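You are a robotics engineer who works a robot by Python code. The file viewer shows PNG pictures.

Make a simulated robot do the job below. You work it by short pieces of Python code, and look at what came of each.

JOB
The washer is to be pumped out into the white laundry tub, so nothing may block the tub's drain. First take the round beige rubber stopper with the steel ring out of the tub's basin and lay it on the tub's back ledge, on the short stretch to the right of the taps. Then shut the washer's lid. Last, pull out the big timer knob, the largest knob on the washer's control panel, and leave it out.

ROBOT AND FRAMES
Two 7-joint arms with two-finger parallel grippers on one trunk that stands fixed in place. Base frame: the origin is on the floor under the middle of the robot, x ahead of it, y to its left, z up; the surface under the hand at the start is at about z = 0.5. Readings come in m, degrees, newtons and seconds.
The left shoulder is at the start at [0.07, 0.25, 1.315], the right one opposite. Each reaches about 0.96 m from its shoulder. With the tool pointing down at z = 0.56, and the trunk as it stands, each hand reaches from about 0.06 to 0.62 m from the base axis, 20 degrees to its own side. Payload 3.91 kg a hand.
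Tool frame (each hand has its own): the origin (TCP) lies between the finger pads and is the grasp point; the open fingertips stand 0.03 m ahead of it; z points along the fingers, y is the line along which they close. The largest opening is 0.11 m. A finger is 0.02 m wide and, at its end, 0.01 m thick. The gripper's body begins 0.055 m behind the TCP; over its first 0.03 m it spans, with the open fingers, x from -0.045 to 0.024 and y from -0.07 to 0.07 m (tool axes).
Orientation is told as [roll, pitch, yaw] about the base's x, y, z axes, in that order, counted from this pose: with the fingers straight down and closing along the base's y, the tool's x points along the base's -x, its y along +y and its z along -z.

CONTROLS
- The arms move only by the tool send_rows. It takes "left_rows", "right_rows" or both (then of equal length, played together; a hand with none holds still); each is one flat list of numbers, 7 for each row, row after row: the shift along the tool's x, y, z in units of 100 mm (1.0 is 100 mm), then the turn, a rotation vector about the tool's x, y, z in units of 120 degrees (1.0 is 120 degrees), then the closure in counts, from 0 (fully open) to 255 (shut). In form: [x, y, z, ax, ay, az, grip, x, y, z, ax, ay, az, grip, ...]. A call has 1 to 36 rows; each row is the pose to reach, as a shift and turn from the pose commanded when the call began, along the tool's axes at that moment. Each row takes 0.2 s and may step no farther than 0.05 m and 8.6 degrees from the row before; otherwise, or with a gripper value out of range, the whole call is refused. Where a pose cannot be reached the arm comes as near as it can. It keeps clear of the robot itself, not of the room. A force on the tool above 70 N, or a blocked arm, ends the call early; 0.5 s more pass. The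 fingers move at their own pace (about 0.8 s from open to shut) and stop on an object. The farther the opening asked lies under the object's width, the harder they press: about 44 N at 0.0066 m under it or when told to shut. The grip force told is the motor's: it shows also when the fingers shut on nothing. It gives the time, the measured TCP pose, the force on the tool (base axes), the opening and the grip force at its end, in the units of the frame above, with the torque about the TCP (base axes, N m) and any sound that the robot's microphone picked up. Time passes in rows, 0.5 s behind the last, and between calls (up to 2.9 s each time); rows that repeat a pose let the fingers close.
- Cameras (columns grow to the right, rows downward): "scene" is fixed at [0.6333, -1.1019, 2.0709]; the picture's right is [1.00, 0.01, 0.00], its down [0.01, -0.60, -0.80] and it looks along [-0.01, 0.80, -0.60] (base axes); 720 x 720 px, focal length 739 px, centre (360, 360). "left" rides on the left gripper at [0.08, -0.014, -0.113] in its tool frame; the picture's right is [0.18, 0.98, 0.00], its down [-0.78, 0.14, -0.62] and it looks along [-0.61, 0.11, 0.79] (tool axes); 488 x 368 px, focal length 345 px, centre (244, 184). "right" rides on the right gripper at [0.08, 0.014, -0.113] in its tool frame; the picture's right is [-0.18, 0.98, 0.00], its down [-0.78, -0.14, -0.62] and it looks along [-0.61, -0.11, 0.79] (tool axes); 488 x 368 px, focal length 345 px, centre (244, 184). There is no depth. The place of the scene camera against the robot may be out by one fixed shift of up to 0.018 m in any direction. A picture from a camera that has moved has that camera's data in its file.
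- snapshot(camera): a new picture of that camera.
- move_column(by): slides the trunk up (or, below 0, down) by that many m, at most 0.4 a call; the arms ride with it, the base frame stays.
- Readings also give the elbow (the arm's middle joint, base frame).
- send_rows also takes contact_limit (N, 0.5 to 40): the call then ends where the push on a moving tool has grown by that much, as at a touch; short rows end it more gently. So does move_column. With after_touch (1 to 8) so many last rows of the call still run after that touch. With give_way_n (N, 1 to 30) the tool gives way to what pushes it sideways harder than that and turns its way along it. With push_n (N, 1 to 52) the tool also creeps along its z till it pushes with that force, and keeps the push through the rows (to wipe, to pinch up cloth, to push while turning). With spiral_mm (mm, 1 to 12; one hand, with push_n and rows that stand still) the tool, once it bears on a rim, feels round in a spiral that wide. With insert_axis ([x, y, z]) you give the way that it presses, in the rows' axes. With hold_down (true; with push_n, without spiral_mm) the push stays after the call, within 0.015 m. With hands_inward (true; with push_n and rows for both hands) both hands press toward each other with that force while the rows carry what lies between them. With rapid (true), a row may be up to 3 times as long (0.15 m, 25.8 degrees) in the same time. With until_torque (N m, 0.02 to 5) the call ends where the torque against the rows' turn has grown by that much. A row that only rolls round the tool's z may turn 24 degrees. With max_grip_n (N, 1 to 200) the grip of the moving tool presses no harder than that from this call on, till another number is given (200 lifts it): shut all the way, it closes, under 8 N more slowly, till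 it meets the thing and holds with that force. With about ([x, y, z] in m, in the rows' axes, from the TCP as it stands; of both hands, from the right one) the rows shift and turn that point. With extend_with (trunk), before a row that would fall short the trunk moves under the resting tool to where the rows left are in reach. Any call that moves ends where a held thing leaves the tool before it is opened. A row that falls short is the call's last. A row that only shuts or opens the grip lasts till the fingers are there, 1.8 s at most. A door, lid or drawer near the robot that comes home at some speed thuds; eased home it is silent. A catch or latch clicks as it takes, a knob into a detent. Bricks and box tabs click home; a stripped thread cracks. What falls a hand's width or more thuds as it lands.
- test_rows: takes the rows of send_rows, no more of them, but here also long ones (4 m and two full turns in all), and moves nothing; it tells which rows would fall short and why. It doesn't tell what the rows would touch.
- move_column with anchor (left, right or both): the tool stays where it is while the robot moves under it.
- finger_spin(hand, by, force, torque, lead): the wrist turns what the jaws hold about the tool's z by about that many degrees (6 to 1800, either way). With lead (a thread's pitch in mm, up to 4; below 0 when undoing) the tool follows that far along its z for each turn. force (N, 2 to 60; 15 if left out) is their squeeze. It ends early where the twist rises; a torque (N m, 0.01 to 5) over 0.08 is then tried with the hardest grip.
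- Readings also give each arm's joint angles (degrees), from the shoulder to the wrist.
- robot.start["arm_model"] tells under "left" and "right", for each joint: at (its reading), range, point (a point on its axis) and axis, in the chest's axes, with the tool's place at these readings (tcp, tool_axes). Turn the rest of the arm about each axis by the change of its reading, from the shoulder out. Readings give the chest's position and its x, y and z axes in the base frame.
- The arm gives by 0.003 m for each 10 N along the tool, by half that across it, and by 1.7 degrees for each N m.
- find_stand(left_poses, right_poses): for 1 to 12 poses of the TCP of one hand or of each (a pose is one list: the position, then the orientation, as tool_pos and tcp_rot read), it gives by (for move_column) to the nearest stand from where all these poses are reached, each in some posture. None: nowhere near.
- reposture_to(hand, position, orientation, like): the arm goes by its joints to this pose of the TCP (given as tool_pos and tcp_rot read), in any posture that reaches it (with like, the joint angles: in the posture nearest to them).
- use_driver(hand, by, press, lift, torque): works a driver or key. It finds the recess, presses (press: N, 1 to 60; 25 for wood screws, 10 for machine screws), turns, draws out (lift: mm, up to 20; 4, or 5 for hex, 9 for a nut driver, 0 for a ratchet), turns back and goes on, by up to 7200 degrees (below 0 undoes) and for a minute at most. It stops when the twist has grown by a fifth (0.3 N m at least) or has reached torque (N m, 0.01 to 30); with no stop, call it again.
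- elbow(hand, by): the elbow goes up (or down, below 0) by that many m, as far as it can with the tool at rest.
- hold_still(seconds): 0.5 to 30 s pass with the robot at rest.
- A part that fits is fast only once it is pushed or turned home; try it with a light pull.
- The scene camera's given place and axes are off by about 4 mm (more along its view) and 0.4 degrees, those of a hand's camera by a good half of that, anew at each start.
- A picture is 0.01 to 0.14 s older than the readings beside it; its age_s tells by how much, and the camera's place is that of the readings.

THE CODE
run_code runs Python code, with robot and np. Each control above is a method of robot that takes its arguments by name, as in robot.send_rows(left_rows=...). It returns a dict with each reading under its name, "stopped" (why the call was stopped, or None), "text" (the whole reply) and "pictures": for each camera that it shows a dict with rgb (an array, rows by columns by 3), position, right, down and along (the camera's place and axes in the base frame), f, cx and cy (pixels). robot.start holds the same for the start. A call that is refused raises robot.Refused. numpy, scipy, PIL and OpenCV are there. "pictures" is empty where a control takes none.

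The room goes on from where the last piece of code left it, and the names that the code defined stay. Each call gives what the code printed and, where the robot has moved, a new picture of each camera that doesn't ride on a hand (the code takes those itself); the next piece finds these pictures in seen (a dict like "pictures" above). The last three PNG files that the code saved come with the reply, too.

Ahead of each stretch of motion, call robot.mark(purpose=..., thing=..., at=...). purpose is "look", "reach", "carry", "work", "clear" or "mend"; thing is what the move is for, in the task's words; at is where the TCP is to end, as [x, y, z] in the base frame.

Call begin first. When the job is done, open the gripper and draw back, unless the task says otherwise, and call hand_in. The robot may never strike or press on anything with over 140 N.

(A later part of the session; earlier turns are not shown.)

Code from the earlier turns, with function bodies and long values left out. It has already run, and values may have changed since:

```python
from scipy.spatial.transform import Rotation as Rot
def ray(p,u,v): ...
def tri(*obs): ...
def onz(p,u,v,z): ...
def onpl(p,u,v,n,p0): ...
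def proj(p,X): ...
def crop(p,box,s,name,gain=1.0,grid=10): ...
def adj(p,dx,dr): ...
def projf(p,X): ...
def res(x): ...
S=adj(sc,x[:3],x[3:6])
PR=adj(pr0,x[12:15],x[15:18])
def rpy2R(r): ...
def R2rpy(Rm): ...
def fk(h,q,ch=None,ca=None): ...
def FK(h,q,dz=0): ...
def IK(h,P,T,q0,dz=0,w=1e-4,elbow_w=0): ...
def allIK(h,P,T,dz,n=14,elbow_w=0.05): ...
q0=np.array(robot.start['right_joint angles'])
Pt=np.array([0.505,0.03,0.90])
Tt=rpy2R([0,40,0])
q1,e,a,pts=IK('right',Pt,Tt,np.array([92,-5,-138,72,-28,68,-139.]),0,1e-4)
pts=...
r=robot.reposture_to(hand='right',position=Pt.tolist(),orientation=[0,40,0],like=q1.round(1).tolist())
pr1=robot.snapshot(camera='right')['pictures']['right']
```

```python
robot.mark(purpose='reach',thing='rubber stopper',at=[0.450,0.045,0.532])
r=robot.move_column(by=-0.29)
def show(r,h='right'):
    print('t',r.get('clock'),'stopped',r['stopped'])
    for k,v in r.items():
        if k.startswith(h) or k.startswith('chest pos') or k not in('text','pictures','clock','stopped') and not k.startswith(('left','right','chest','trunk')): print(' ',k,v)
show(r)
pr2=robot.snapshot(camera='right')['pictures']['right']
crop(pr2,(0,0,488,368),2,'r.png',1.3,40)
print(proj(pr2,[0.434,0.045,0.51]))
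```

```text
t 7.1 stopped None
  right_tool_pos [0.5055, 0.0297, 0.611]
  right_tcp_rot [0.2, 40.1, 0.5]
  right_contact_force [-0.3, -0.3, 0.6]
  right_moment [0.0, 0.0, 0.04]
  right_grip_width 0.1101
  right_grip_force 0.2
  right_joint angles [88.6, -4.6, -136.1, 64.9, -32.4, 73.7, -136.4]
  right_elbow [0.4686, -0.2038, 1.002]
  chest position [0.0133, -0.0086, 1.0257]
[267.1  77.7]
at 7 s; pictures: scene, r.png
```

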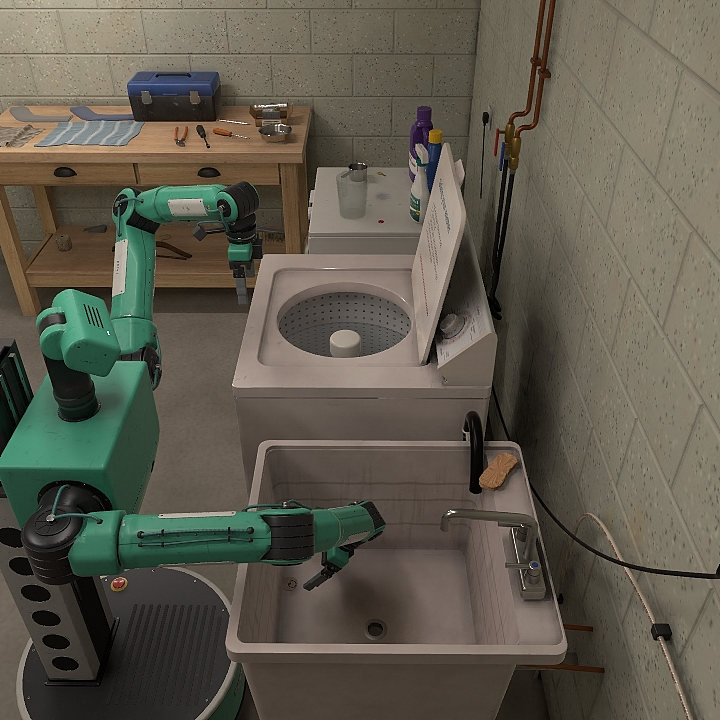

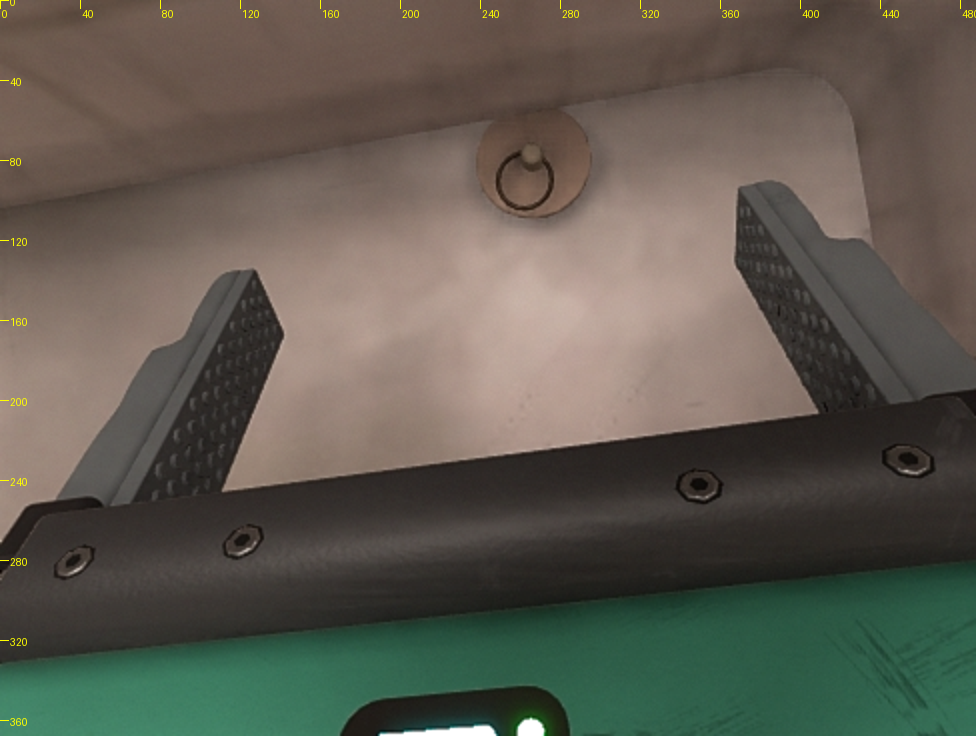

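```python
crop(pr2,(230,45,305,120),12,'r.png',1.7,10)
print(pr1['position'],pr2['position'])
print('centre',tri((pr1,276,141.6),(pr2,267,80)), tri((S,290,584),(pr1,276,141.6),(pr2,267,80)))
print('ring',tri((pr1,274.3,146.2),(pr2,262.3,90)))
print('lug',tri((pr1,275.4,140.4),(pr2,266,77)))
for z in(0.495,0.5,0.505,0.51,0.515):
    print(z,'dia',np.linalg.norm(onz(pr1,262.8,141.6,z)-onz(pr1,289.3,141.6,z)).round(4),np.linalg.norm(onz(pr2,238.5,80,z)-onz(pr2,295.5,80,z)).round(4),
      'floor left',onz(pr1,348,135,z),onz(pr2,431,90,z),'front',onz(pr1,240,134,z),onz(pr2,200,68.5,z))
```

```text
[0.5157 0.0442 1.0373] [0.5162 0.0442 0.7488]
centre (array([0.4333, 0.0453, 0.5032]), [0.0005, 0.0005]) (array([0.4345, 0.0452, 0.5058]), [0.001, 0.0009, 0.0005])
ring (array([0.4402, 0.0413, 0.5043]), [0.0009, 0.0009])
lug (array([0.4315, 0.0447, 0.5047]), [0.0004, 0.0004])
0.495 dia 0.0415 0.0422 floor left [0.4386 0.1562 0.495 ] [0.4571 0.1576 0.495 ] front [ 0.4114 -0.0089  0.495 ] [ 0.4132 -0.0041  0.495 ]
0.5 dia 0.0411 0.0414 floor left [0.4393 0.1552 0.5   ] [0.4583 0.1553 0.5   ] front [ 0.4123 -0.0084  0.5   ] [ 0.4152 -0.0032  0.5   ]
0.505 dia 0.0408 0.0406 floor left [0.44   0.1541 0.505 ] [0.4594 0.1531 0.505 ] front [ 0.4133 -0.0079  0.505 ] [ 0.4173 -0.0022  0.505 ]
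0.51 dia 0.0404 0.0398 floor left [0.4407 0.1531 0.51  ] [0.4606 0.1509 0.51  ] front [ 0.4143 -0.0075  0.51  ] [ 0.4193 -0.0013  0.51  ]
0.515 dia 0.04 0.0389 floor left [0.4415 0.1521 0.515 ] [0.4618 0.1486 0.515 ] front [ 0.4152 -0.007   0.515 ] [ 4.213e-01 -3.000e-04  5.150e-01]
at 7 s; pictures: r.png
```

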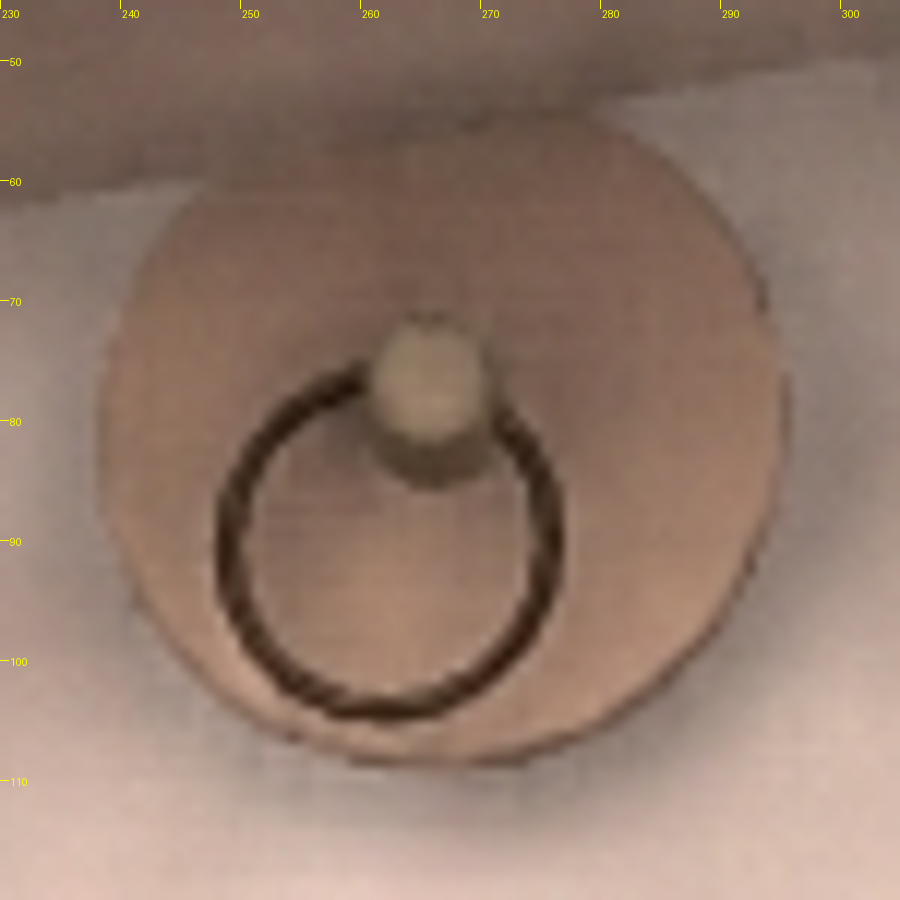

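```python
from scipy.spatial.transform import Slerp
last=r
def cur(h): return np.array(last[h+'_tool_pos']),rpy2R(last[h+'_tcp_rot'])
def G(w): return float(np.clip(255*(1-w/0.11),0,255))
def mkrows(h,poses,ref=None):
    P0,T0=ref or cur(h);out=[]
    for P,T,g in poses:
        out+=list(T0.T@(np.array(P)-P0)/0.1)+list(np.degrees(Rot.from_matrix(T0.T@T).as_rotvec())/120)+[g]
    return [float(v) for v in out]
def ease(s): return s*s*(3-2*s)
def line(P0,T0,g0,P1,T1,g1,n,e=ease):
    sl=Slerp([0,1],Rot.from_matrix([T0,T1]));P0=np.array(P0);P1=np.array(P1)
    return [(P0+(P1-P0)*e(i/n),sl(e(i/n)).as_matrix(),g0+(g1-g0)*e(i/n)) for i in range(1,n+1)]
def go(h,poses,ref=None,**kw):
    global last
    last=robot.send_rows(**{h+'_rows':mkrows(h,poses,ref)},**kw);show(last,h);return last
P,T=cur('right');Tg=rpy2R([0,40,0])
ps=line(P,T,0,[0.450,0.045,0.544],Tg,G(0.066),6)
print(robot.test_rows(right_rows=mkrows('right',ps))['text'])
r=go('right',ps)
pr3=robot.snapshot(camera='right')['pictures']['right']
crop(pr3,(0,0,488,368),2,'r.png',1.5,40)
print(proj(pr3,[0.4345,0.045,0.507]))
```

```text
every row is in reach
t 8.9 stopped None
  right_tool_pos [0.4479, 0.045, 0.5447]
  right_tcp_rot [0.1, 40.2, -0.5]
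  right_contact_force [0.0, 0.4, 0.5]
  right_moment [0.01, -0.01, 0.03]
  right_grip_width 0.0662
  right_grip_force 0.0
  right_joint angles [77.3, -1.9, -127.3, 67.0, -48.0, 70.5, -127.2]
  right_elbow [0.4598, -0.2213, 0.925]
  right joints allow a turn about the tool's z of [310.0, -50.0]
  chest position [0.0134, -0.0082, 1.0264]
[248.6 148.8]
at 9 s; pictures: scene, r.png
```

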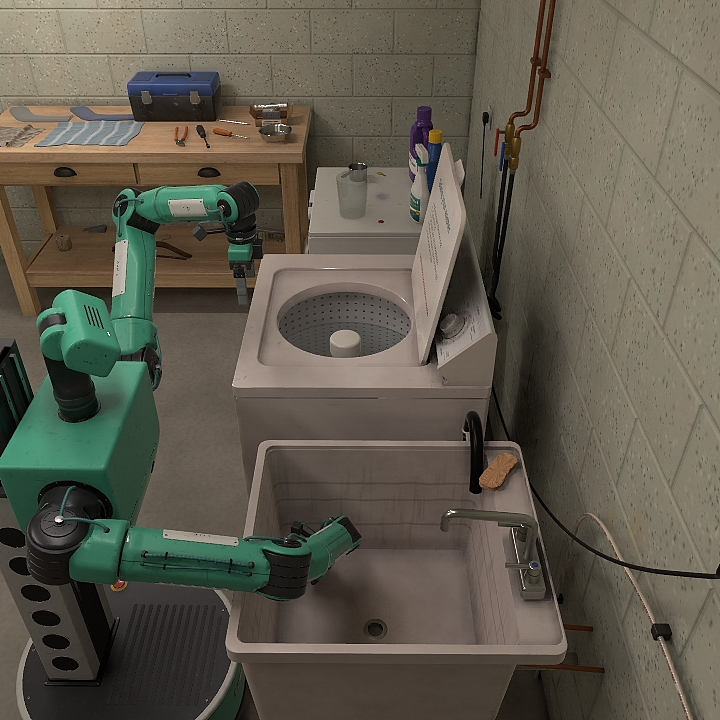

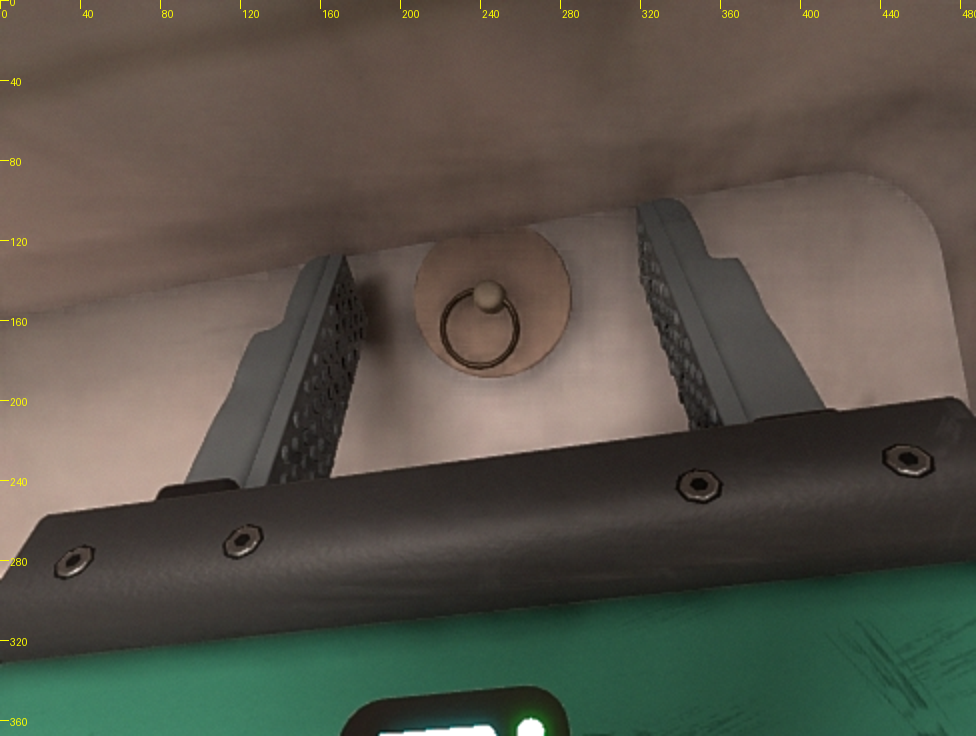

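```python
print('centre',tri((pr1,276,141.6),(pr2,267,80),(pr3,246.3,149)), tri((pr2,267,80),(pr3,246.3,149)))
print('ring',tri((pr2,262.3,90),(pr3,239.8,164)))
print('lug',tri((pr2,266,76.5),(pr3,244.3,147.5)))
for z in(0.49,0.495,0.5,0.505,0.51):
    print(z,'floor left',onz(pr2,431,90,z),onz(pr3,478,160,z),'front',onz(pr2,200,68.5,z),onz(pr3,100,140.5,z))
def swiv(q,dz):
    p,t,pts=FK('right',q,dz);s_,e,w=pts[1],pts[3],pts[5];n=(w-s_)/np.linalg.norm(w-s_)
    up=np.array([0,0,1.]);up-=n*(up@n);up/=np.linalg.norm(up);v=e-s_;v-=n*(v@n)
    d=min(np.hypot(*(a+(b-a)*u-[0.39,0,0.857])[[0,2]]) for a,b in((s_,e),(e,w)) for u in np.linspace(0,1,50))
    return np.degrees(np.arctan2(np.cross(up,v)@n,up@v)).round(1),e.round(3),round(d,3),p.round(3)
print(swiv([88.6,-4.6,-136.1,64.9,-32.4,73.7,-136.4],-0.29),swiv(r['right_joint angles'],-0.29))
```

```text
centre (array([0.4346, 0.0448, 0.5085]), [0.0011, 0.0005, 0.0009]) (array([0.4348, 0.0443, 0.5083]), [0.0005, 0.0005])
ring (array([0.4421, 0.0402, 0.5108]), [0.0004, 0.0004])
lug (array([0.4351, 0.0441, 0.5163]), [0.0003, 0.0003])
0.49 floor left [0.4559 0.1598 0.49  ] [0.4573 0.1609 0.49  ] front [ 0.4112 -0.0051  0.49  ] [ 0.4128 -0.0425  0.49  ]
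0.495 floor left [0.4571 0.1576 0.495 ] [0.4574 0.1582 0.495 ] front [ 0.4132 -0.0041  0.495 ] [ 0.414  -0.0399  0.495 ]
0.5 floor left [0.4583 0.1553 0.5   ] [0.4574 0.1556 0.5   ] front [ 0.4152 -0.0032  0.5   ] [ 0.4153 -0.0372  0.5   ]
0.505 floor left [0.4594 0.1531 0.505 ] [0.4575 0.1529 0.505 ] front [ 0.4173 -0.0022  0.505 ] [ 0.4165 -0.0346  0.505 ]
0.51 floor left [0.4606 0.1509 0.51  ] [0.4576 0.1502 0.51  ] front [ 0.4193 -0.0013  0.51  ] [ 0.4178 -0.0319  0.51  ]
(np.float64(49.8), array([ 0.48 , -0.213,  0.994]), np.float64(0.143), array([0.505, 0.029, 0.609])) (np.float64(64.9), array([ 0.469, -0.229,  0.918]), np.float64(0.079), array([0.449, 0.044, 0.543]))
at 9 s; pictures: none, as the robot has not moved
```

```python
robot.mark(purpose='reach',thing='rubber stopper',at=[0.448,0.0445,0.531])
last=robot.elbow(hand='right',by=0.045);show(last);print(swiv(last['right_joint angles'],-0.29))
```

```text
t 10.0 stopped None
  right_tool_pos [0.4481, 0.0453, 0.5445]
  right_tcp_rot [0.2, 40.2, -0.4]
  right_contact_force [0.3, 0.0, -0.2]
  right_moment [-0.02, 0.0, 0.0]
  right_grip_width 0.0662
  right_grip_force 0.1
  right_joint angles [83.4, -8.1, -140.8, 66.8, -31.4, 64.5, -135.1]
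  right_elbow [0.4583, -0.1822, 0.9618]
  chest position [0.0126, -0.0077, 1.0271]
(np.float64(48.5), array([ 0.472, -0.189,  0.957]), np.float64(0.112), array([0.448, 0.045, 0.542]))
at 10 s; pictures: scene
```

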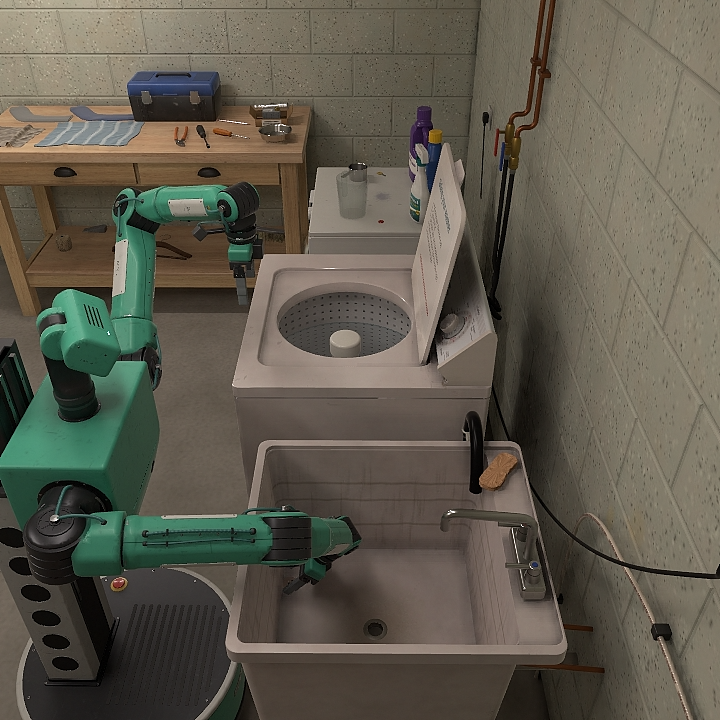

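```python
P,T=cur('right')
ps=line(P,T,G(0.066),[0.4482,0.0445,0.5305],T,G(0.056),3,e=lambda s:s)
r=go('right',ps,contact_limit=4)
print(r['text'][-300:]);print(swiv(last['right_joint angles'],-0.29))
pr4=robot.snapshot(camera='right')['pictures']['right']
crop(pr4,(140,70,360,240),4,'r.png',1.5,40)
```

```text
t 11.6 stopped None
  right_tool_pos [0.4493, 0.0444, 0.5299]
  right_tcp_rot [0.0, 40.1, -0.2]
  right_contact_force [-1.0, 1.4, 2.8]
  right_moment [0.04, 0.08, 0.02]
  right_grip_width 0.0565
  right_grip_force 0.4
  right_joint angles [80.1, -6.6, -137.3, 64.6, -37.0, 66.3, -133.5]
  right_elbow [0.4551, -0.191, 0.9432]
  right joints allow a turn about the tool's z of [310.0, -40.0]
  chest position [0.0118, -0.007, 1.0261]
64.6, -37.0, 66.3, -133.5]
right_elbow: [0.4551, -0.191, 0.9432]
right joints allow a turn about the tool's z of: [310.0, -40.0]
trunk travel left (down, up): [-0.46, 0.48]
chest position: [0.0118, -0.007, 1.0261]
chest axes: [[0.9999, 0.0001, -0.0124], [0.0, 1.0, 0.0078], [0.0124, -0.0078, 0.9999]]
(np.float64(53.5), array([ 0.469, -0.199,  0.935]), np.float64(0.094), array([0.451, 0.044, 0.529]))
at 12 s; pictures: scene, r.png
```

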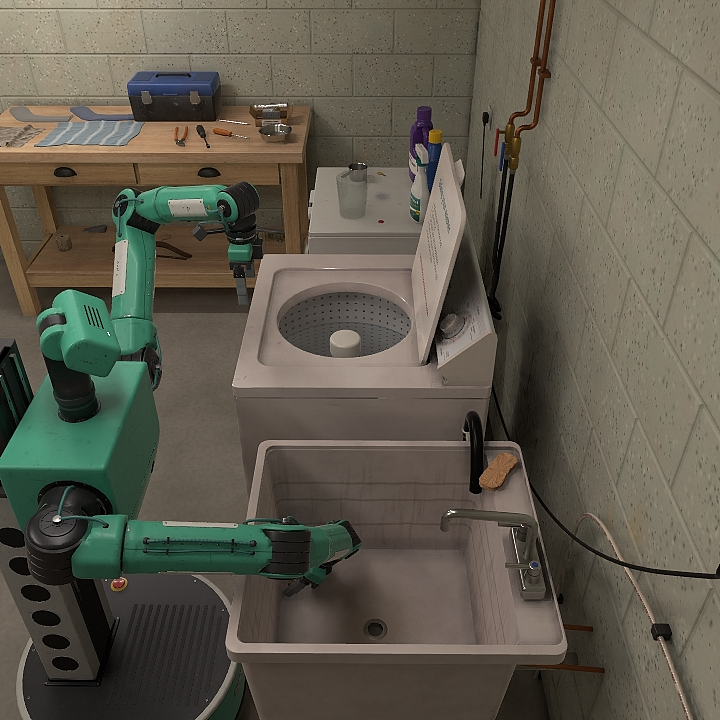

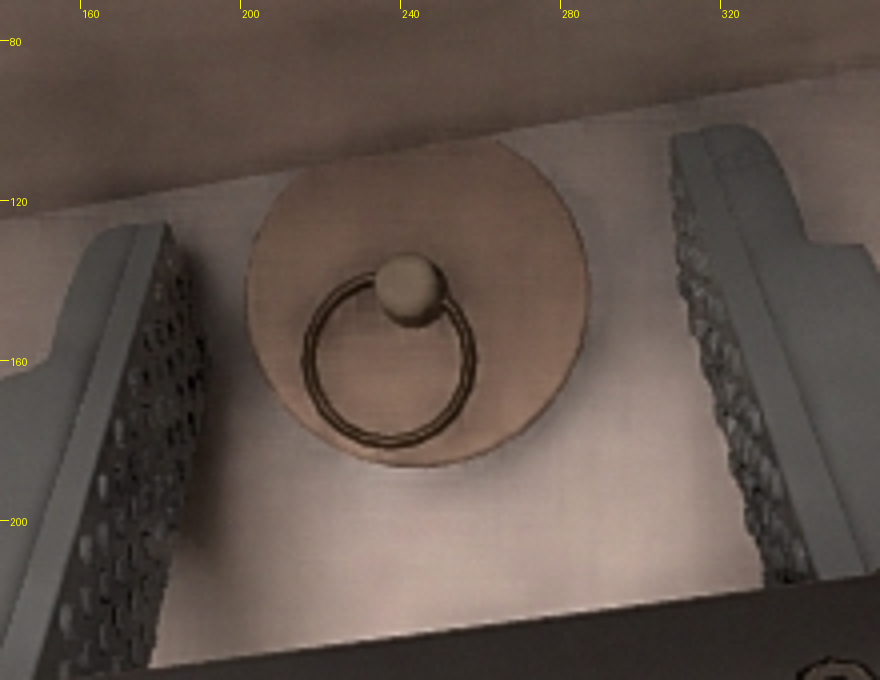

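```python
P,T=cur('right')
ps=[(P+[-0.0005,-0.001,0.0013],T,255),(P+[-0.0005,-0.001,0.0013],T,255),(P+[-0.0005,-0.001,0.0013],T,255)]
r=go('right',ps,max_grip_n=16)
print(swiv(last['right_joint angles'],-0.29))
pr5=robot.snapshot(camera='right')['pictures']['right']
crop(pr5,(140,70,360,240),4,'r.png',1.5,40)
```

```text
t 12.7 stopped None
  right_tool_pos [0.45, 0.0429, 0.5297]
  right_tcp_rot [0.2, 40.0, -0.1]
  right_contact_force [0.3, 0.2, -0.1]
  right_mean force [-0.03, -0.05, 0.13]
  right_moment [-0.01, 0.0, -0.02]
  right_grip_width 0.0412
  right_grip_force 0.0
  right_joint angles [79.4, -5.6, -135.8, 65.0, -39.1, 66.7, -132.6]
  right_elbow [0.4578, -0.1989, 0.9379]
  right joints allow a turn about the tool's z of [310.0, -40.0]
  chest position [0.0131, -0.0085, 1.027]
(np.float64(55.4), array([ 0.469, -0.205,  0.931]), np.float64(0.09), array([0.45 , 0.042, 0.528]))
at 13 s; pictures: scene, r.png
```

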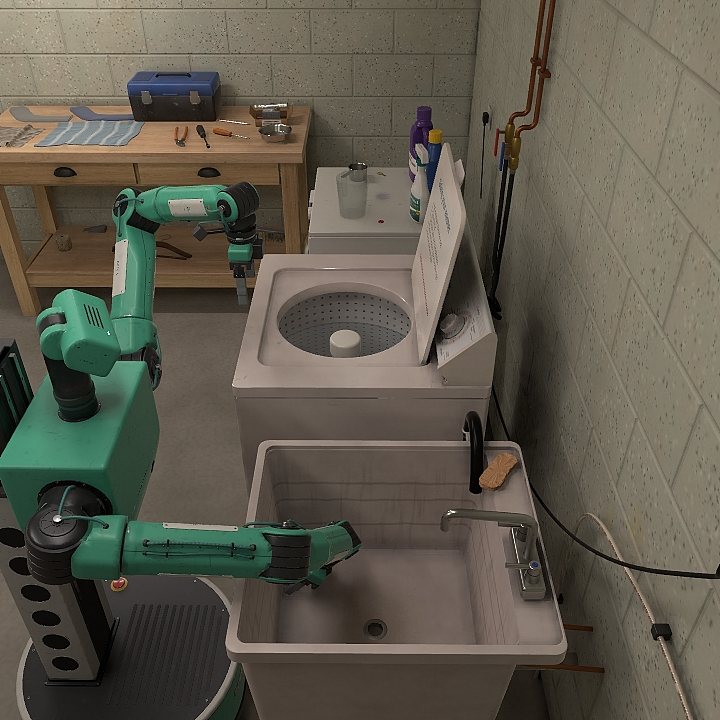

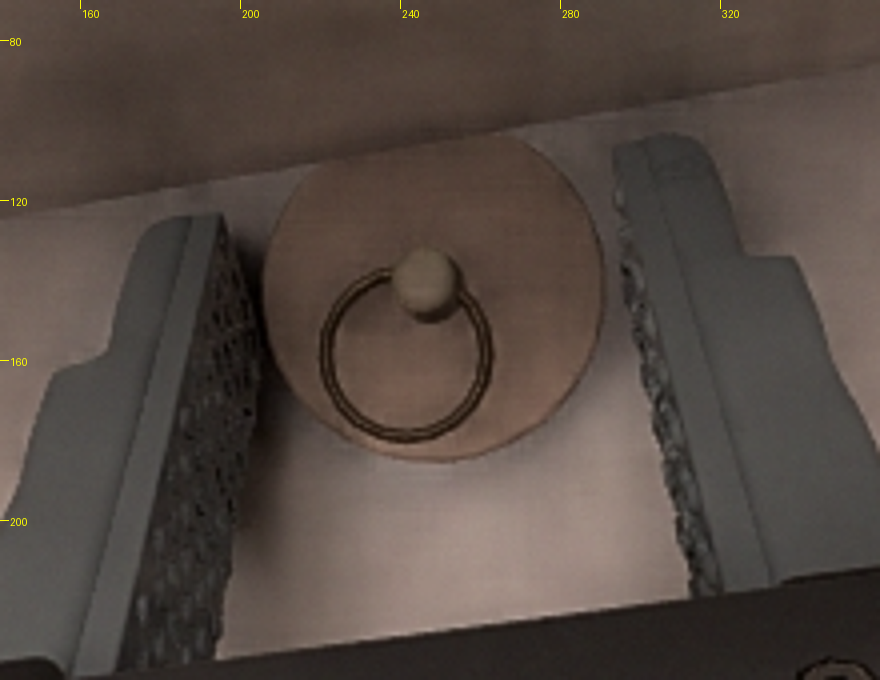

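```python
s_=robot.snapshot(camera='right');pr5=s_['pictures']['right'];print({k:v for k,v in s_.items() if k!='pictures'})
crop(pr5,(140,70,360,240),4,'r.png',1.5,40)
# ledge geometry
for z in (0.83,0.84,0.85):
    print(z,'front edge S',onz(S,508,580,z),onz(S,517,628,z),'R',onz(PR,160,145,z),onz(PR,240,131.5,z))
print('tap base corner',tri((S,523.5,598.5),(PR,183,150)))
for z in (0.84,):
    print('tap end',onz(S,524,599.5,z),onz(S,544,599.5,z))
print('rim in',onz(S,540,644.3,0.855),onz(S,558,615,0.855),onz(PR,170,168.5,0.855),onz(PR,143,152,0.855))
print('handle',tri((S,505.5,565),(PR,186,150)),'spout top',tri((S,451,511),(PR,185.5,124)),tri((S,532,521),(PR,206,177)))
```

```text
{'stopped': None, 'text': 'taken', 'taken': ''}
0.83 front edge S [ 0.9101 -0.1801  0.83  ] [ 0.9109 -0.2881  0.83  ] R [ 0.9167 -0.29    0.83  ] [ 0.9148 -0.0656  0.83  ]
0.84 front edge S [ 0.9078 -0.1876  0.84  ] [ 0.9086 -0.2947  0.84  ] R [ 0.9112 -0.2861  0.84  ] [ 0.9093 -0.0645  0.84  ]
0.85 front edge S [ 0.9055 -0.1951  0.85  ] [ 0.9063 -0.3013  0.85  ] R [ 0.9056 -0.2822  0.85  ] [ 0.9038 -0.0634  0.85  ]
tap base corner (array([ 0.9339, -0.2293,  0.8411]), [0.0029, 0.0029])
tap end [ 0.932  -0.2324  0.84  ] [ 0.9706 -0.232   0.84  ]
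rim in [ 0.9414 -0.3374  0.855 ] [ 0.9862 -0.2764  0.855 ] [ 0.9814 -0.2778  0.855 ] [ 0.9158 -0.3328  0.855 ]
handle (array([ 0.8962, -0.2012,  0.9068]), [0.0035, 0.0035]) spout top (array([ 0.7846, -0.1544,  1.0014]), [0.0018, 0.0018]) (array([ 0.9427, -0.1535,  0.9754]), [0.0001, 0.0001])
at 13 s; pictures: r.png
```

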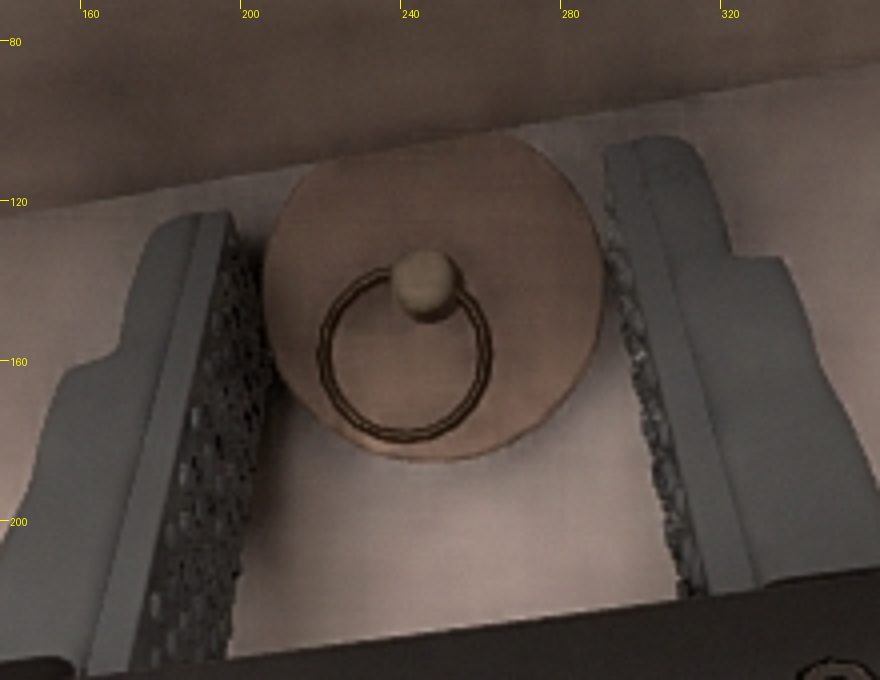

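```python
robot.mark(purpose='carry',thing='rubber stopper',at=[0.930,-0.291,0.875])
last=robot.move_column(by=0.14);show(last)
pr6=robot.snapshot(camera='right')['pictures']['right']
crop(pr6,(140,70,360,240),4,'r.png',1.5,40)
```

```text
t 15.1 stopped None
  right_tool_pos [0.4498, 0.0439, 0.6687]
  right_tcp_rot [-0.1, 39.9, -0.3]
  right_contact_force [-1.3, -0.8, 0.1]
  right_moment [-0.01, 0.0, 0.0]
  right_grip_width 0.0394
  right_grip_force 13.2
  right_joint angles [79.5, -5.9, -136.0, 65.1, -38.9, 66.5, -132.4]
  right_elbow [0.4557, -0.1959, 1.0828]
  chest position [0.0154, -0.0101, 1.1661]
at 15 s; pictures: scene, r.png
```

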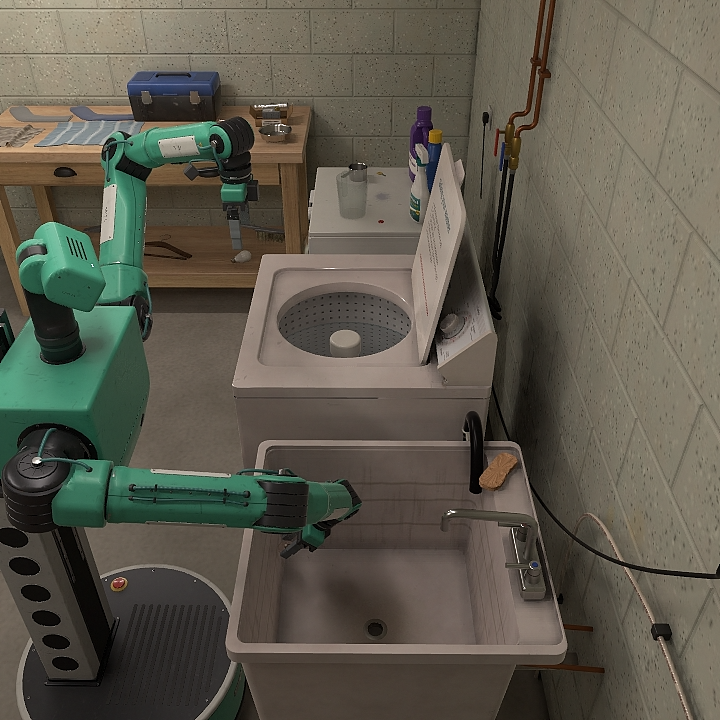

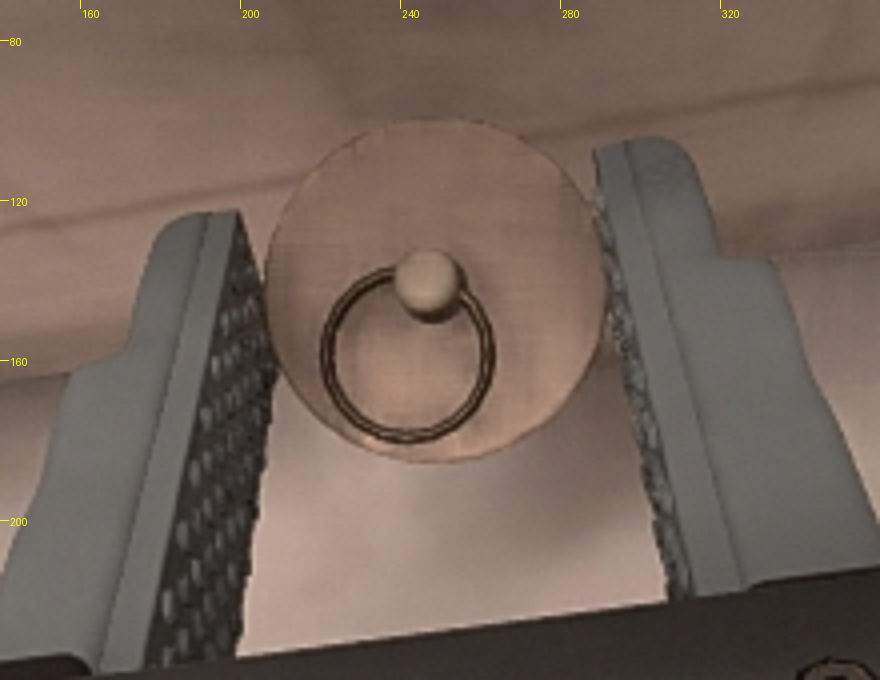

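```python
from scipy.interpolate import CubicSpline, PchipInterpolator
def trap(n,a=4):
    v=np.minimum(np.minimum((np.arange(n)+0.7)/a,(n-np.arange(n)-0.3)/a),1);return np.cumsum(v)/v.sum()
P,T=cur('right')
ts=[0,0.25,0.5,0.75,1]
W=np.array([P,[0.50,-0.01,0.79],[0.585,-0.135,0.905],[0.715,-0.30,0.955],[0.895,-0.302,0.915]])
yaw=PchipInterpolator(ts,[0,-48,-100,-148,-165]);cs=CubicSpline(ts,W,bc_type='natural')
ps=[(cs(s),rpy2R([0,40,float(yaw(s))]),255) for s in trap(29,3)]
def steps(h,ps):
    P,T=cur(h);a=b=0
    for p,t,g in ps:
        a=max(a,np.linalg.norm(p-P));b=max(b,np.degrees(Rot.from_matrix(T.T@t).magnitude()));P,T=p,t
    return round(a,4),round(b,2)
def segd(X,a,b):
    a=np.array(a);b=np.array(b);u=np.clip(((X-a)@(b-a))/((b-a)@(b-a)),0,1);return np.linalg.norm(X-(a+u[:,None]*(b-a)),axis=1)
hand=np.array([[x,y,z] for x in(-0.045,-0.01,0.024) for y in(-0.07,0,0.07) for z in(-0.055,-0.085,-0.12)]+[[x,y,z] for x in(0.06,0.105) for y in(-0.04,0.04) for z in(-0.09,-0.14)]+[[0,0,0.045],[0,0.03,0.03],[0,-0.03,0.03]])
q=np.array(last['right_joint angles'])
for p,t,g in ps:
    q,e,a,pts=IK('right',p,t,q,-0.15,1e-3)
    X=p+hand@t.T;arm=np.array([pts[3]+(pts[5]-pts[3])*u for u in np.linspace(0,1,15)])
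    sp=([0.78,-0.156,0.98],[0.945,-0.154,0.975]);rims=[([0.38,-0.347,0.857],[0.99,-0.347,0.857]),([0.38,-0.347,0.857],[0.38,0.19,0.857])]
    print(p.round(3),q.round(0),round(e,3),'spout',(segd(X,*sp).min()-0.025).round(3),(segd(arm,*sp).min()-0.075).round(3),'rim',min(segd(X,*r_).min()-0.01 for r_ in rims).round(3),min(segd(arm,*r_).min()-0.06 for r_ in rims).round(3))
print(steps('right',ps));print(robot.test_rows(right_rows=mkrows('right',ps+[(np.array([0.93,-0.291,0.873]),ps[-1][1],255)]))['text'])
```

```text
[0.451 0.042 0.673] [  80.   -5. -136.   66.  -38.   66. -131.] 0.0 spout 0.326 0.194 rim 0.057 0.106
[0.455 0.039 0.683] [  82.   -3. -135.   68.  -37.   64. -129.] 0.0 spout 0.316 0.187 rim 0.051 0.113
[0.461 0.033 0.7  ] [  84.   -0. -135.   72.  -35.   61. -125.] 0.0 spout 0.302 0.175 rim 0.045 0.122
[0.468 0.026 0.718] [  86.    3. -134.   76.  -33.   57. -121.] 0.0 spout 0.289 0.165 rim 0.044 0.132
[0.475 0.019 0.736] [  89.    6. -134.   80.  -31.   53. -116.] 0.0 spout 0.275 0.156 rim 0.049 0.139
[0.483 0.01  0.755] [  91.    9. -134.   84.  -30.   49. -112.] 0.0 spout 0.256 0.148 rim 0.061 0.146
[0.492 0.    0.773] [  94.   13. -134.   88.  -28.   45. -108.] 0.0 spout 0.228 0.141 rim 0.073 0.152
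[ 0.501 -0.011  0.792] [  96.   16. -135.   91.  -26.   41. -104.] 0.0 spout 0.2 0.135 rim 0.07 0.157
[ 0.511 -0.025  0.811] [  99.   19. -136.   95.  -24.   37. -100.] 0.0 spout 0.173 0.13 rim 0.073 0.162
[ 0.523 -0.04   0.829] [ 102.   22. -137.   98.  -22.   33.  -95.] 0.0 spout 0.151 0.13 rim 0.082 0.163
[ 0.535 -0.057  0.848] [ 106.   25. -138.  101.  -21.   29.  -91.] 0.0 spout 0.136 0.134 rim 0.094 0.159
[ 0.548 -0.076  0.865] [ 109.   28. -141.  103.  -19.   25.  -87.] 0.0 spout 0.127 0.143 rim 0.103 0.155
[ 0.562 -0.098  0.882] [ 113.   30. -143.  105.  -17.   22.  -83.] 0.0 spout 0.122 0.154 rim 0.11 0.153
[ 0.577 -0.122  0.898] [ 116.   32. -146.  106.  -15.   19.  -80.] 0.0 spout 0.113 0.167 rim 0.122 0.153
[ 0.593 -0.148  0.912] [ 118.   36. -146.  107.  -22.   17.  -69.] 0.0 spout 0.101 0.18 rim 0.122 0.156
[ 0.61  -0.177  0.924] [ 120.   39. -146.  107.  -34.   16.  -53.] 0.0 spout 0.103 0.194 rim 0.103 0.16
[ 0.628 -0.205  0.935] [ 121.   42. -146.  107.  -47.   15.  -36.] 0.0 spout 0.117 0.207 rim 0.092 0.166
[ 0.647 -0.233  0.943] [ 122.   44. -146.  106.  -60.   15.  -19.] 0.0 spout 0.115 0.217 rim 0.091 0.173
[ 0.668 -0.259  0.95 ] [ 123.   45. -146.  104.  -70.   16.   -4.] 0.0 spout 0.114 0.223 rim 0.096 0.178
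[ 0.689 -0.281  0.954] [ 123.   45. -146.  101.  -76.   17.    6.] 0.0 spout 0.113 0.223 rim 0.081 0.182
[ 0.713 -0.299  0.955] [ 122.   44. -146.   97.  -77.   17.   10.] 0.0 spout 0.11 0.22 rim 0.072 0.184
[ 0.737 -0.31   0.954] [ 120.   43. -146.   93.  -76.   17.   12.] 0.0 spout 0.11 0.211 rim 0.066 0.183
[ 0.763 -0.316  0.95 ] [ 118.   40. -145.   88.  -75.   17.   14.] 0.0 spout 0.099 0.198 rim 0.061 0.18
[ 0.79  -0.318  0.945] [ 116.   37. -144.   83.  -73.   18.   16.] 0.0 spout 0.086 0.182 rim 0.055 0.174
[ 0.818 -0.317  0.938] [ 112.   34. -143.   77.  -71.   19.   16.] 0.0 spout 0.076 0.164 rim 0.049 0.167
[ 0.846 -0.312  0.93 ] [ 108.   31. -140.   69.  -69.   21.   15.] 0.0 spout 0.07 0.145 rim 0.041 0.159
[ 0.872 -0.307  0.922] [ 104.   29. -137.   62.  -66.   23.   11.] 0.0 spout 0.064 0.13 rim 0.035 0.151
[ 0.888 -0.304  0.917] [ 101.   27. -134.   57.  -64.   25.    8.] 0.0 spout 0.06 0.123 rim 0.032 0.146
[ 0.895 -0.302  0.915] [ 100.   26. -133.   54.  -64.   25.    7.] 0.0 spout 0.059 0.12 rim 0.031 0.144
(np.float64(0.0355), np.float64(8.42))
every row is in reach
at 15 s; pictures: scene
```

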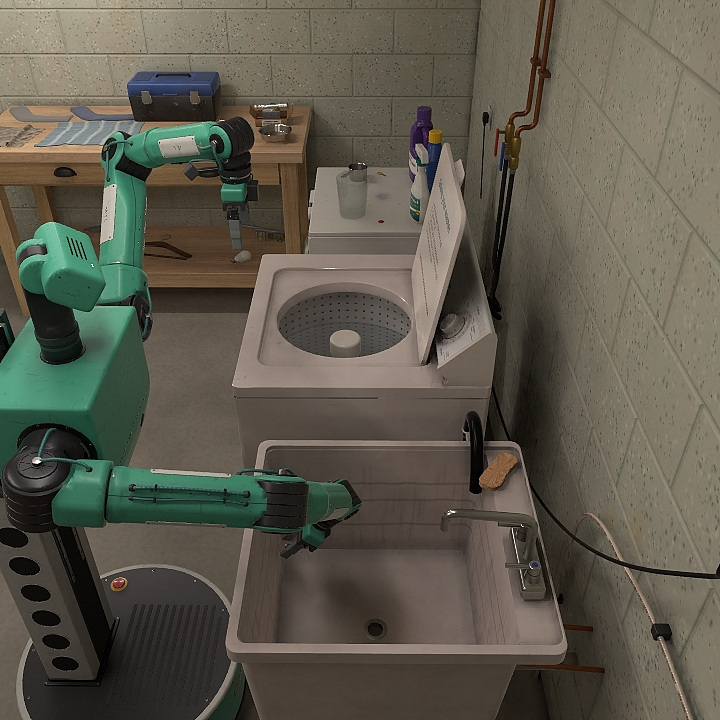

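```python
W[1]=[0.515,-0.01,0.79];W[2]=[0.59,-0.135,0.905];cs=CubicSpline(ts,W,bc_type='natural')
ps=[(cs(s),rpy2R([0,40,float(yaw(s))]),255) for s in trap(29,3)]
print(steps('right',ps))
r=go('right',ps)
pr7=robot.snapshot(camera='right')['pictures']['right']
crop(pr7,(0,0,488,368),2,'r.png',1.2,40)
print(proj(pr7,[0.945,-0.287,0.845]),proj(pr7,[0.9472,-0.2064,0.9132]))
```

```text
(np.float64(0.035), np.float64(8.42))
t 21.9 stopped None
  right_tool_pos [0.8926, -0.3026, 0.9172]
  right_tcp_rot [-0.2, 39.8, -165.0]
  right_contact_force [0.8, 0.7, -0.3]
  right_moment [0.0, 0.01, 0.0]
  right_grip_width 0.0394
  right_grip_force 13.1
  right_joint angles [95.0, 29.6, -119.0, 54.6, -78.0, 31.5, 10.5]
  right_elbow [0.4267, -0.4332, 1.1887]
  right joints allow a turn about the tool's z of [180.0, -170.0]
  chest position [0.0144, -0.0115, 1.1675]
[240.2  89.5] [43.6 23.8]
at 22 s; pictures: scene, r.png
```

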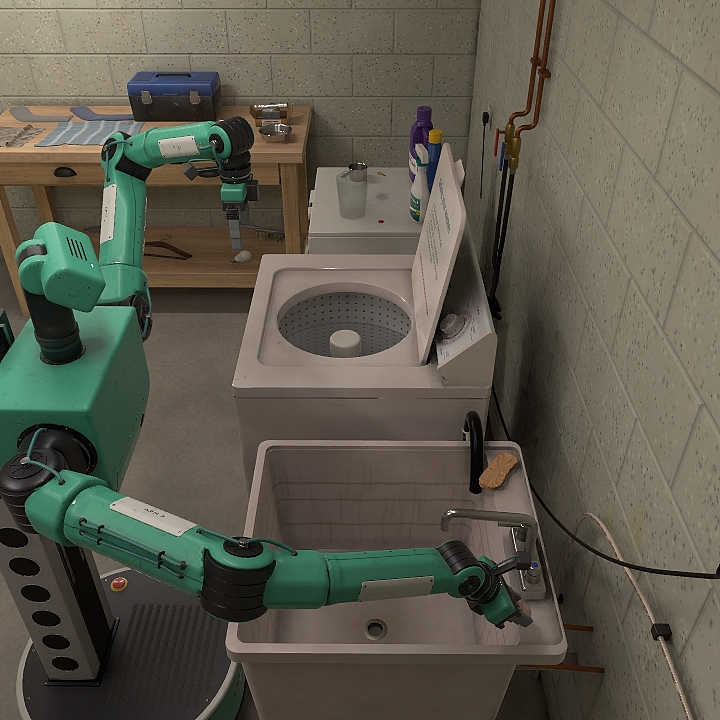

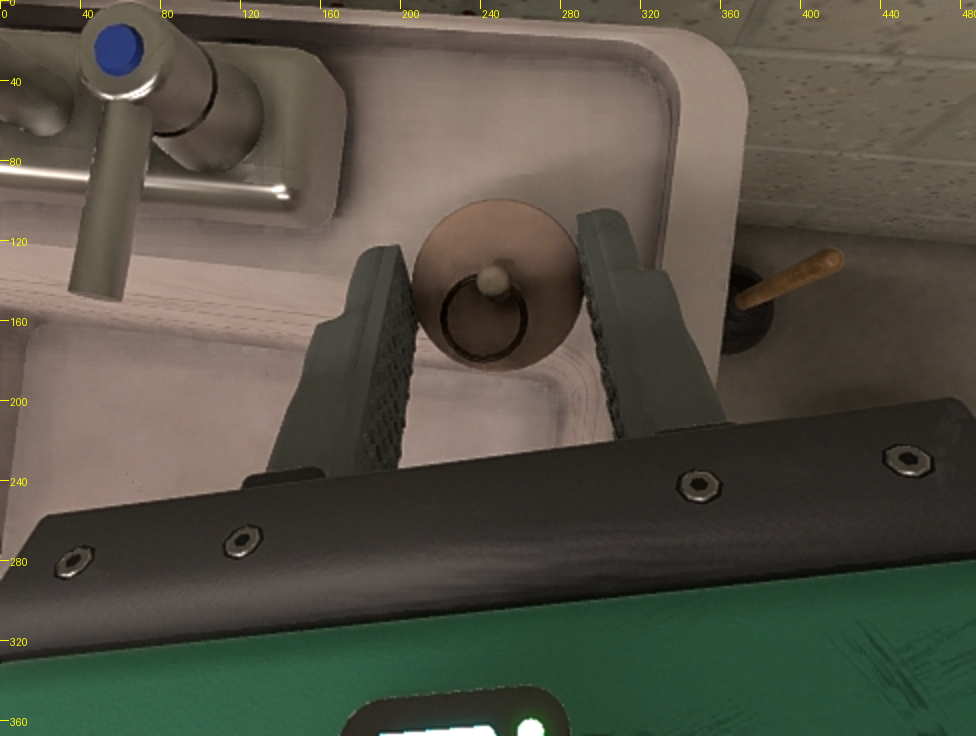

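```python
print('blue',tri((pr7,59.5,25),(S,534.8,564.4)),tri((pr7,59.5,25),(PR,188.6,166.8)))
print('handle tip',tri((pr7,48,148),(S,505.5,565)))
print('base corner',tri((pr7,167,107),(S,524,599.5)))
for z in (0.84,0.85):
    print(z,'tap end',onz(pr7,171,75,z),'front',onz(pr7,140,134,z),'back',onz(pr7,250,24,z),'right',onz(pr7,334,90,z))
print('rim',onz(pr7,337,90,0.855),onz(pr7,371,90,0.855),onz(pr7,250,16,0.855))
```

```text
blue (array([ 0.9431, -0.2195,  0.9252]), [0.003, 0.003]) (array([ 0.9507, -0.2086,  0.9064]), [0.0006, 0.0006])
handle tip (array([ 0.8922, -0.2094,  0.9095]), [0.0032, 0.0032])
base corner (array([ 0.9261, -0.2489,  0.8631]), [0.0001, 0.0001])
0.84 tap end [ 0.9517 -0.2401  0.84  ] front [ 0.9116 -0.2243  0.84  ] back [ 0.9881 -0.2872  0.84  ] right [ 0.9513 -0.3437  0.84  ]
0.85 tap end [ 0.9486 -0.2439  0.85  ] front [ 0.9104 -0.2289  0.85  ] back [ 0.9834 -0.2888  0.85  ] right [ 0.9483 -0.3426  0.85  ]
rim [ 0.9469 -0.3438  0.855 ] [ 0.9486 -0.3623  0.855 ] [ 0.9857 -0.289   0.855 ]
at 22 s; pictures: none, as the robot has not moved
```

```python
robot.mark(purpose='carry',thing='rubber stopper',at=[0.932,-0.297,0.872])
P,T=cur('right')
r=go('right',line(P,T,255,[0.932,-0.297,0.892],T,255,4))
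P,T=cur('right')
r=go('right',line(P,T,255,[0.932,-0.297,0.862],T,255,10,e=lambda s:s),contact_limit=3)
pr8=robot.snapshot(camera='right')['pictures']['right']
crop(pr8,(0,0,488,368),2,'r.png',1.2,40)
```

```text
t 23.3 stopped None
  right_tool_pos [0.932, -0.2992, 0.8913]
  right_tcp_rot [-0.3, 39.6, -165.1]
  right_contact_force [0.1, -0.3, -1.2]
  right_moment [0.01, -0.02, 0.0]
  right_grip_width 0.0394
  right_grip_force 12.9
  right_joint angles [87.3, 21.7, -111.4, 36.1, -70.8, 34.8, -4.0]
  right_elbow [0.4501, -0.3801, 1.1395]
  right joints allow a turn about the tool's z of [190.0, -160.0]
  chest position [0.0145, -0.0114, 1.1674]
t 25.8 stopped stopped in row 10 (right hand): the force on the tool changed by as much as was asked; the commanded pose now lies on the row's line, as far along as the tool got
  right_tool_pos [0.934, -0.2963, 0.8714]
  right_tcp_rot [-0.1, 39.7, -165.0]
  right_contact_force [0.7, -0.8, 0.7]
  right_moment [0.03, 0.06, 0.05]
  right_grip_width 0.0394
  right_grip_force 13.7
  right_joint angles [84.9, 20.2, -110.2, 32.9, -70.1, 34.0, -6.4]
  right_elbow [0.4511, -0.3695, 1.1222]
  right joints allow a turn about the tool's z of [190.0, -160.0]
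  chest position [0.0145, -0.0113, 1.1674]
  stopped in row 10 (right hand) the force on the tool changed by as much as was asked; the commanded pose now lies on the row's line, as far along as the tool got
at 26 s; pictures: scene, r.png
```

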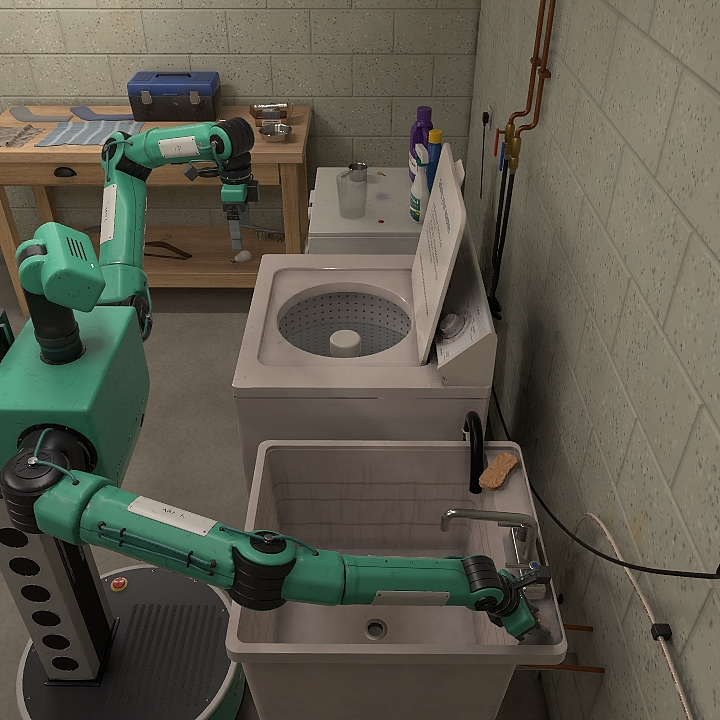

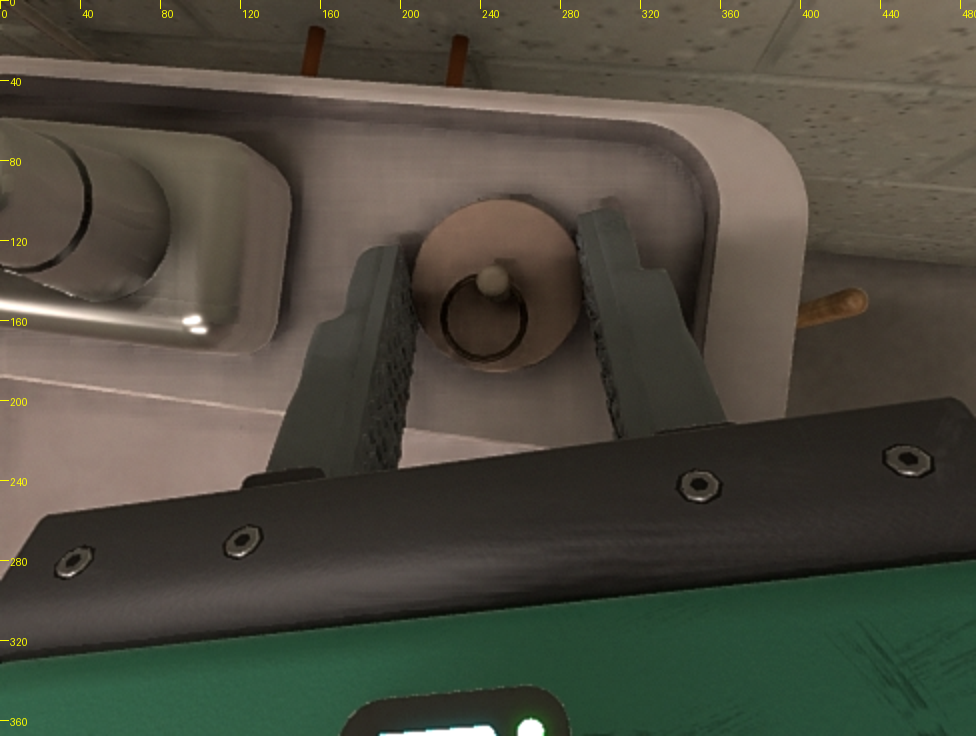

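```python
P,T=cur('right');Pe=np.array([0.76,-0.36,1.03])
robot.mark(purpose='clear',thing='rubber stopper',at=Pe.tolist())
g=G(0.053)
ps=[(P,T,g),(P+[0,0,0.001],T,g)]
cs=CubicSpline([0,0.2,1],[P+[0,0,0.001],P+[-0.025,-0.007,0.042],Pe],bc_type='natural')
ps+=[(cs(s),T,g) for s in trap(9,3)]
print(steps('right',ps))
r=go('right',ps);print(r['text'])
pr9=robot.snapshot(camera='right')['pictures']['right']
pl1=robot.snapshot(camera='left')['pictures']['left']
sc1=robot.snapshot(camera='scene')['pictures']['scene']
crop(sc1,(480,560,600,680),6,'a.png',1.3,20)
crop(pl1,(0,0,488,368),2,'l.png',1.4,40)
crop(sc1,(220,130,520,410),4,'b.png',1.3,20)
```

```text
(np.float64(0.0392), 0)
t 29.3 stopped None
  right_tool_pos [0.7587, -0.3601, 1.0294]
  right_tcp_rot [-0.4, 40.0, -165.2]
  right_contact_force [-0.8, -0.1, 0.4]
  right_moment [0.01, -0.01, -0.02]
  right_grip_width 0.0533
  right_grip_force 0.0
  right_joint angles [114.9, 52.1, -123.9, 90.3, -92.9, 38.8, 27.1]
  right_elbow [0.3115, -0.5548, 1.2664]
  right joints allow a turn about the tool's z of [140.0, -190.0]
  chest position [0.0143, -0.01, 1.1654]
clock: 29.3
left_tool_pos: [0.3523, 0.3539, 1.3443]
left_tcp_rot: [0.2, 0.2, -0.2]
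left_contact_force: [0.2, -0.9, 0.5]
left_moment: [-0.01, -0.01, -0.01]
left_grip_width: 0.1099
left_grip_force: 0.1
left_joint angles: [9.0, 125.6, 31.4, 111.5, -39.4, 106.9, -142.9]
left_elbow: [0.049, 0.5707, 1.4099]
right_tool_pos: [0.7587, -0.3601, 1.0294]
right_tcp_rot: [-0.4, 40.0, -165.2]
right_contact_force: [-0.8, -0.1, 0.4]
right_moment: [0.01, -0.01, -0.02]
right_grip_width: 0.0533
right_grip_force: 0.0
right_joint angles: [114.9, 52.1, -123.9, 90.3, -92.9, 38.8, 27.1]
right_elbow: [0.3115, -0.5548, 1.2664]
right joints allow a turn about the tool's z of: [140.0, -190.0]
trunk travel left (down, up): [-0.601, 0.339]
chest position: [0.0143, -0.01, 1.1654]
chest axes: [[0.9999, 0.0001, -0.0122], [0.0001, 1.0, 0.0094], [0.0122, -0.0094, 0.9999]]
at 29 s; pictures: scene, a.png, l.png, b.png
```

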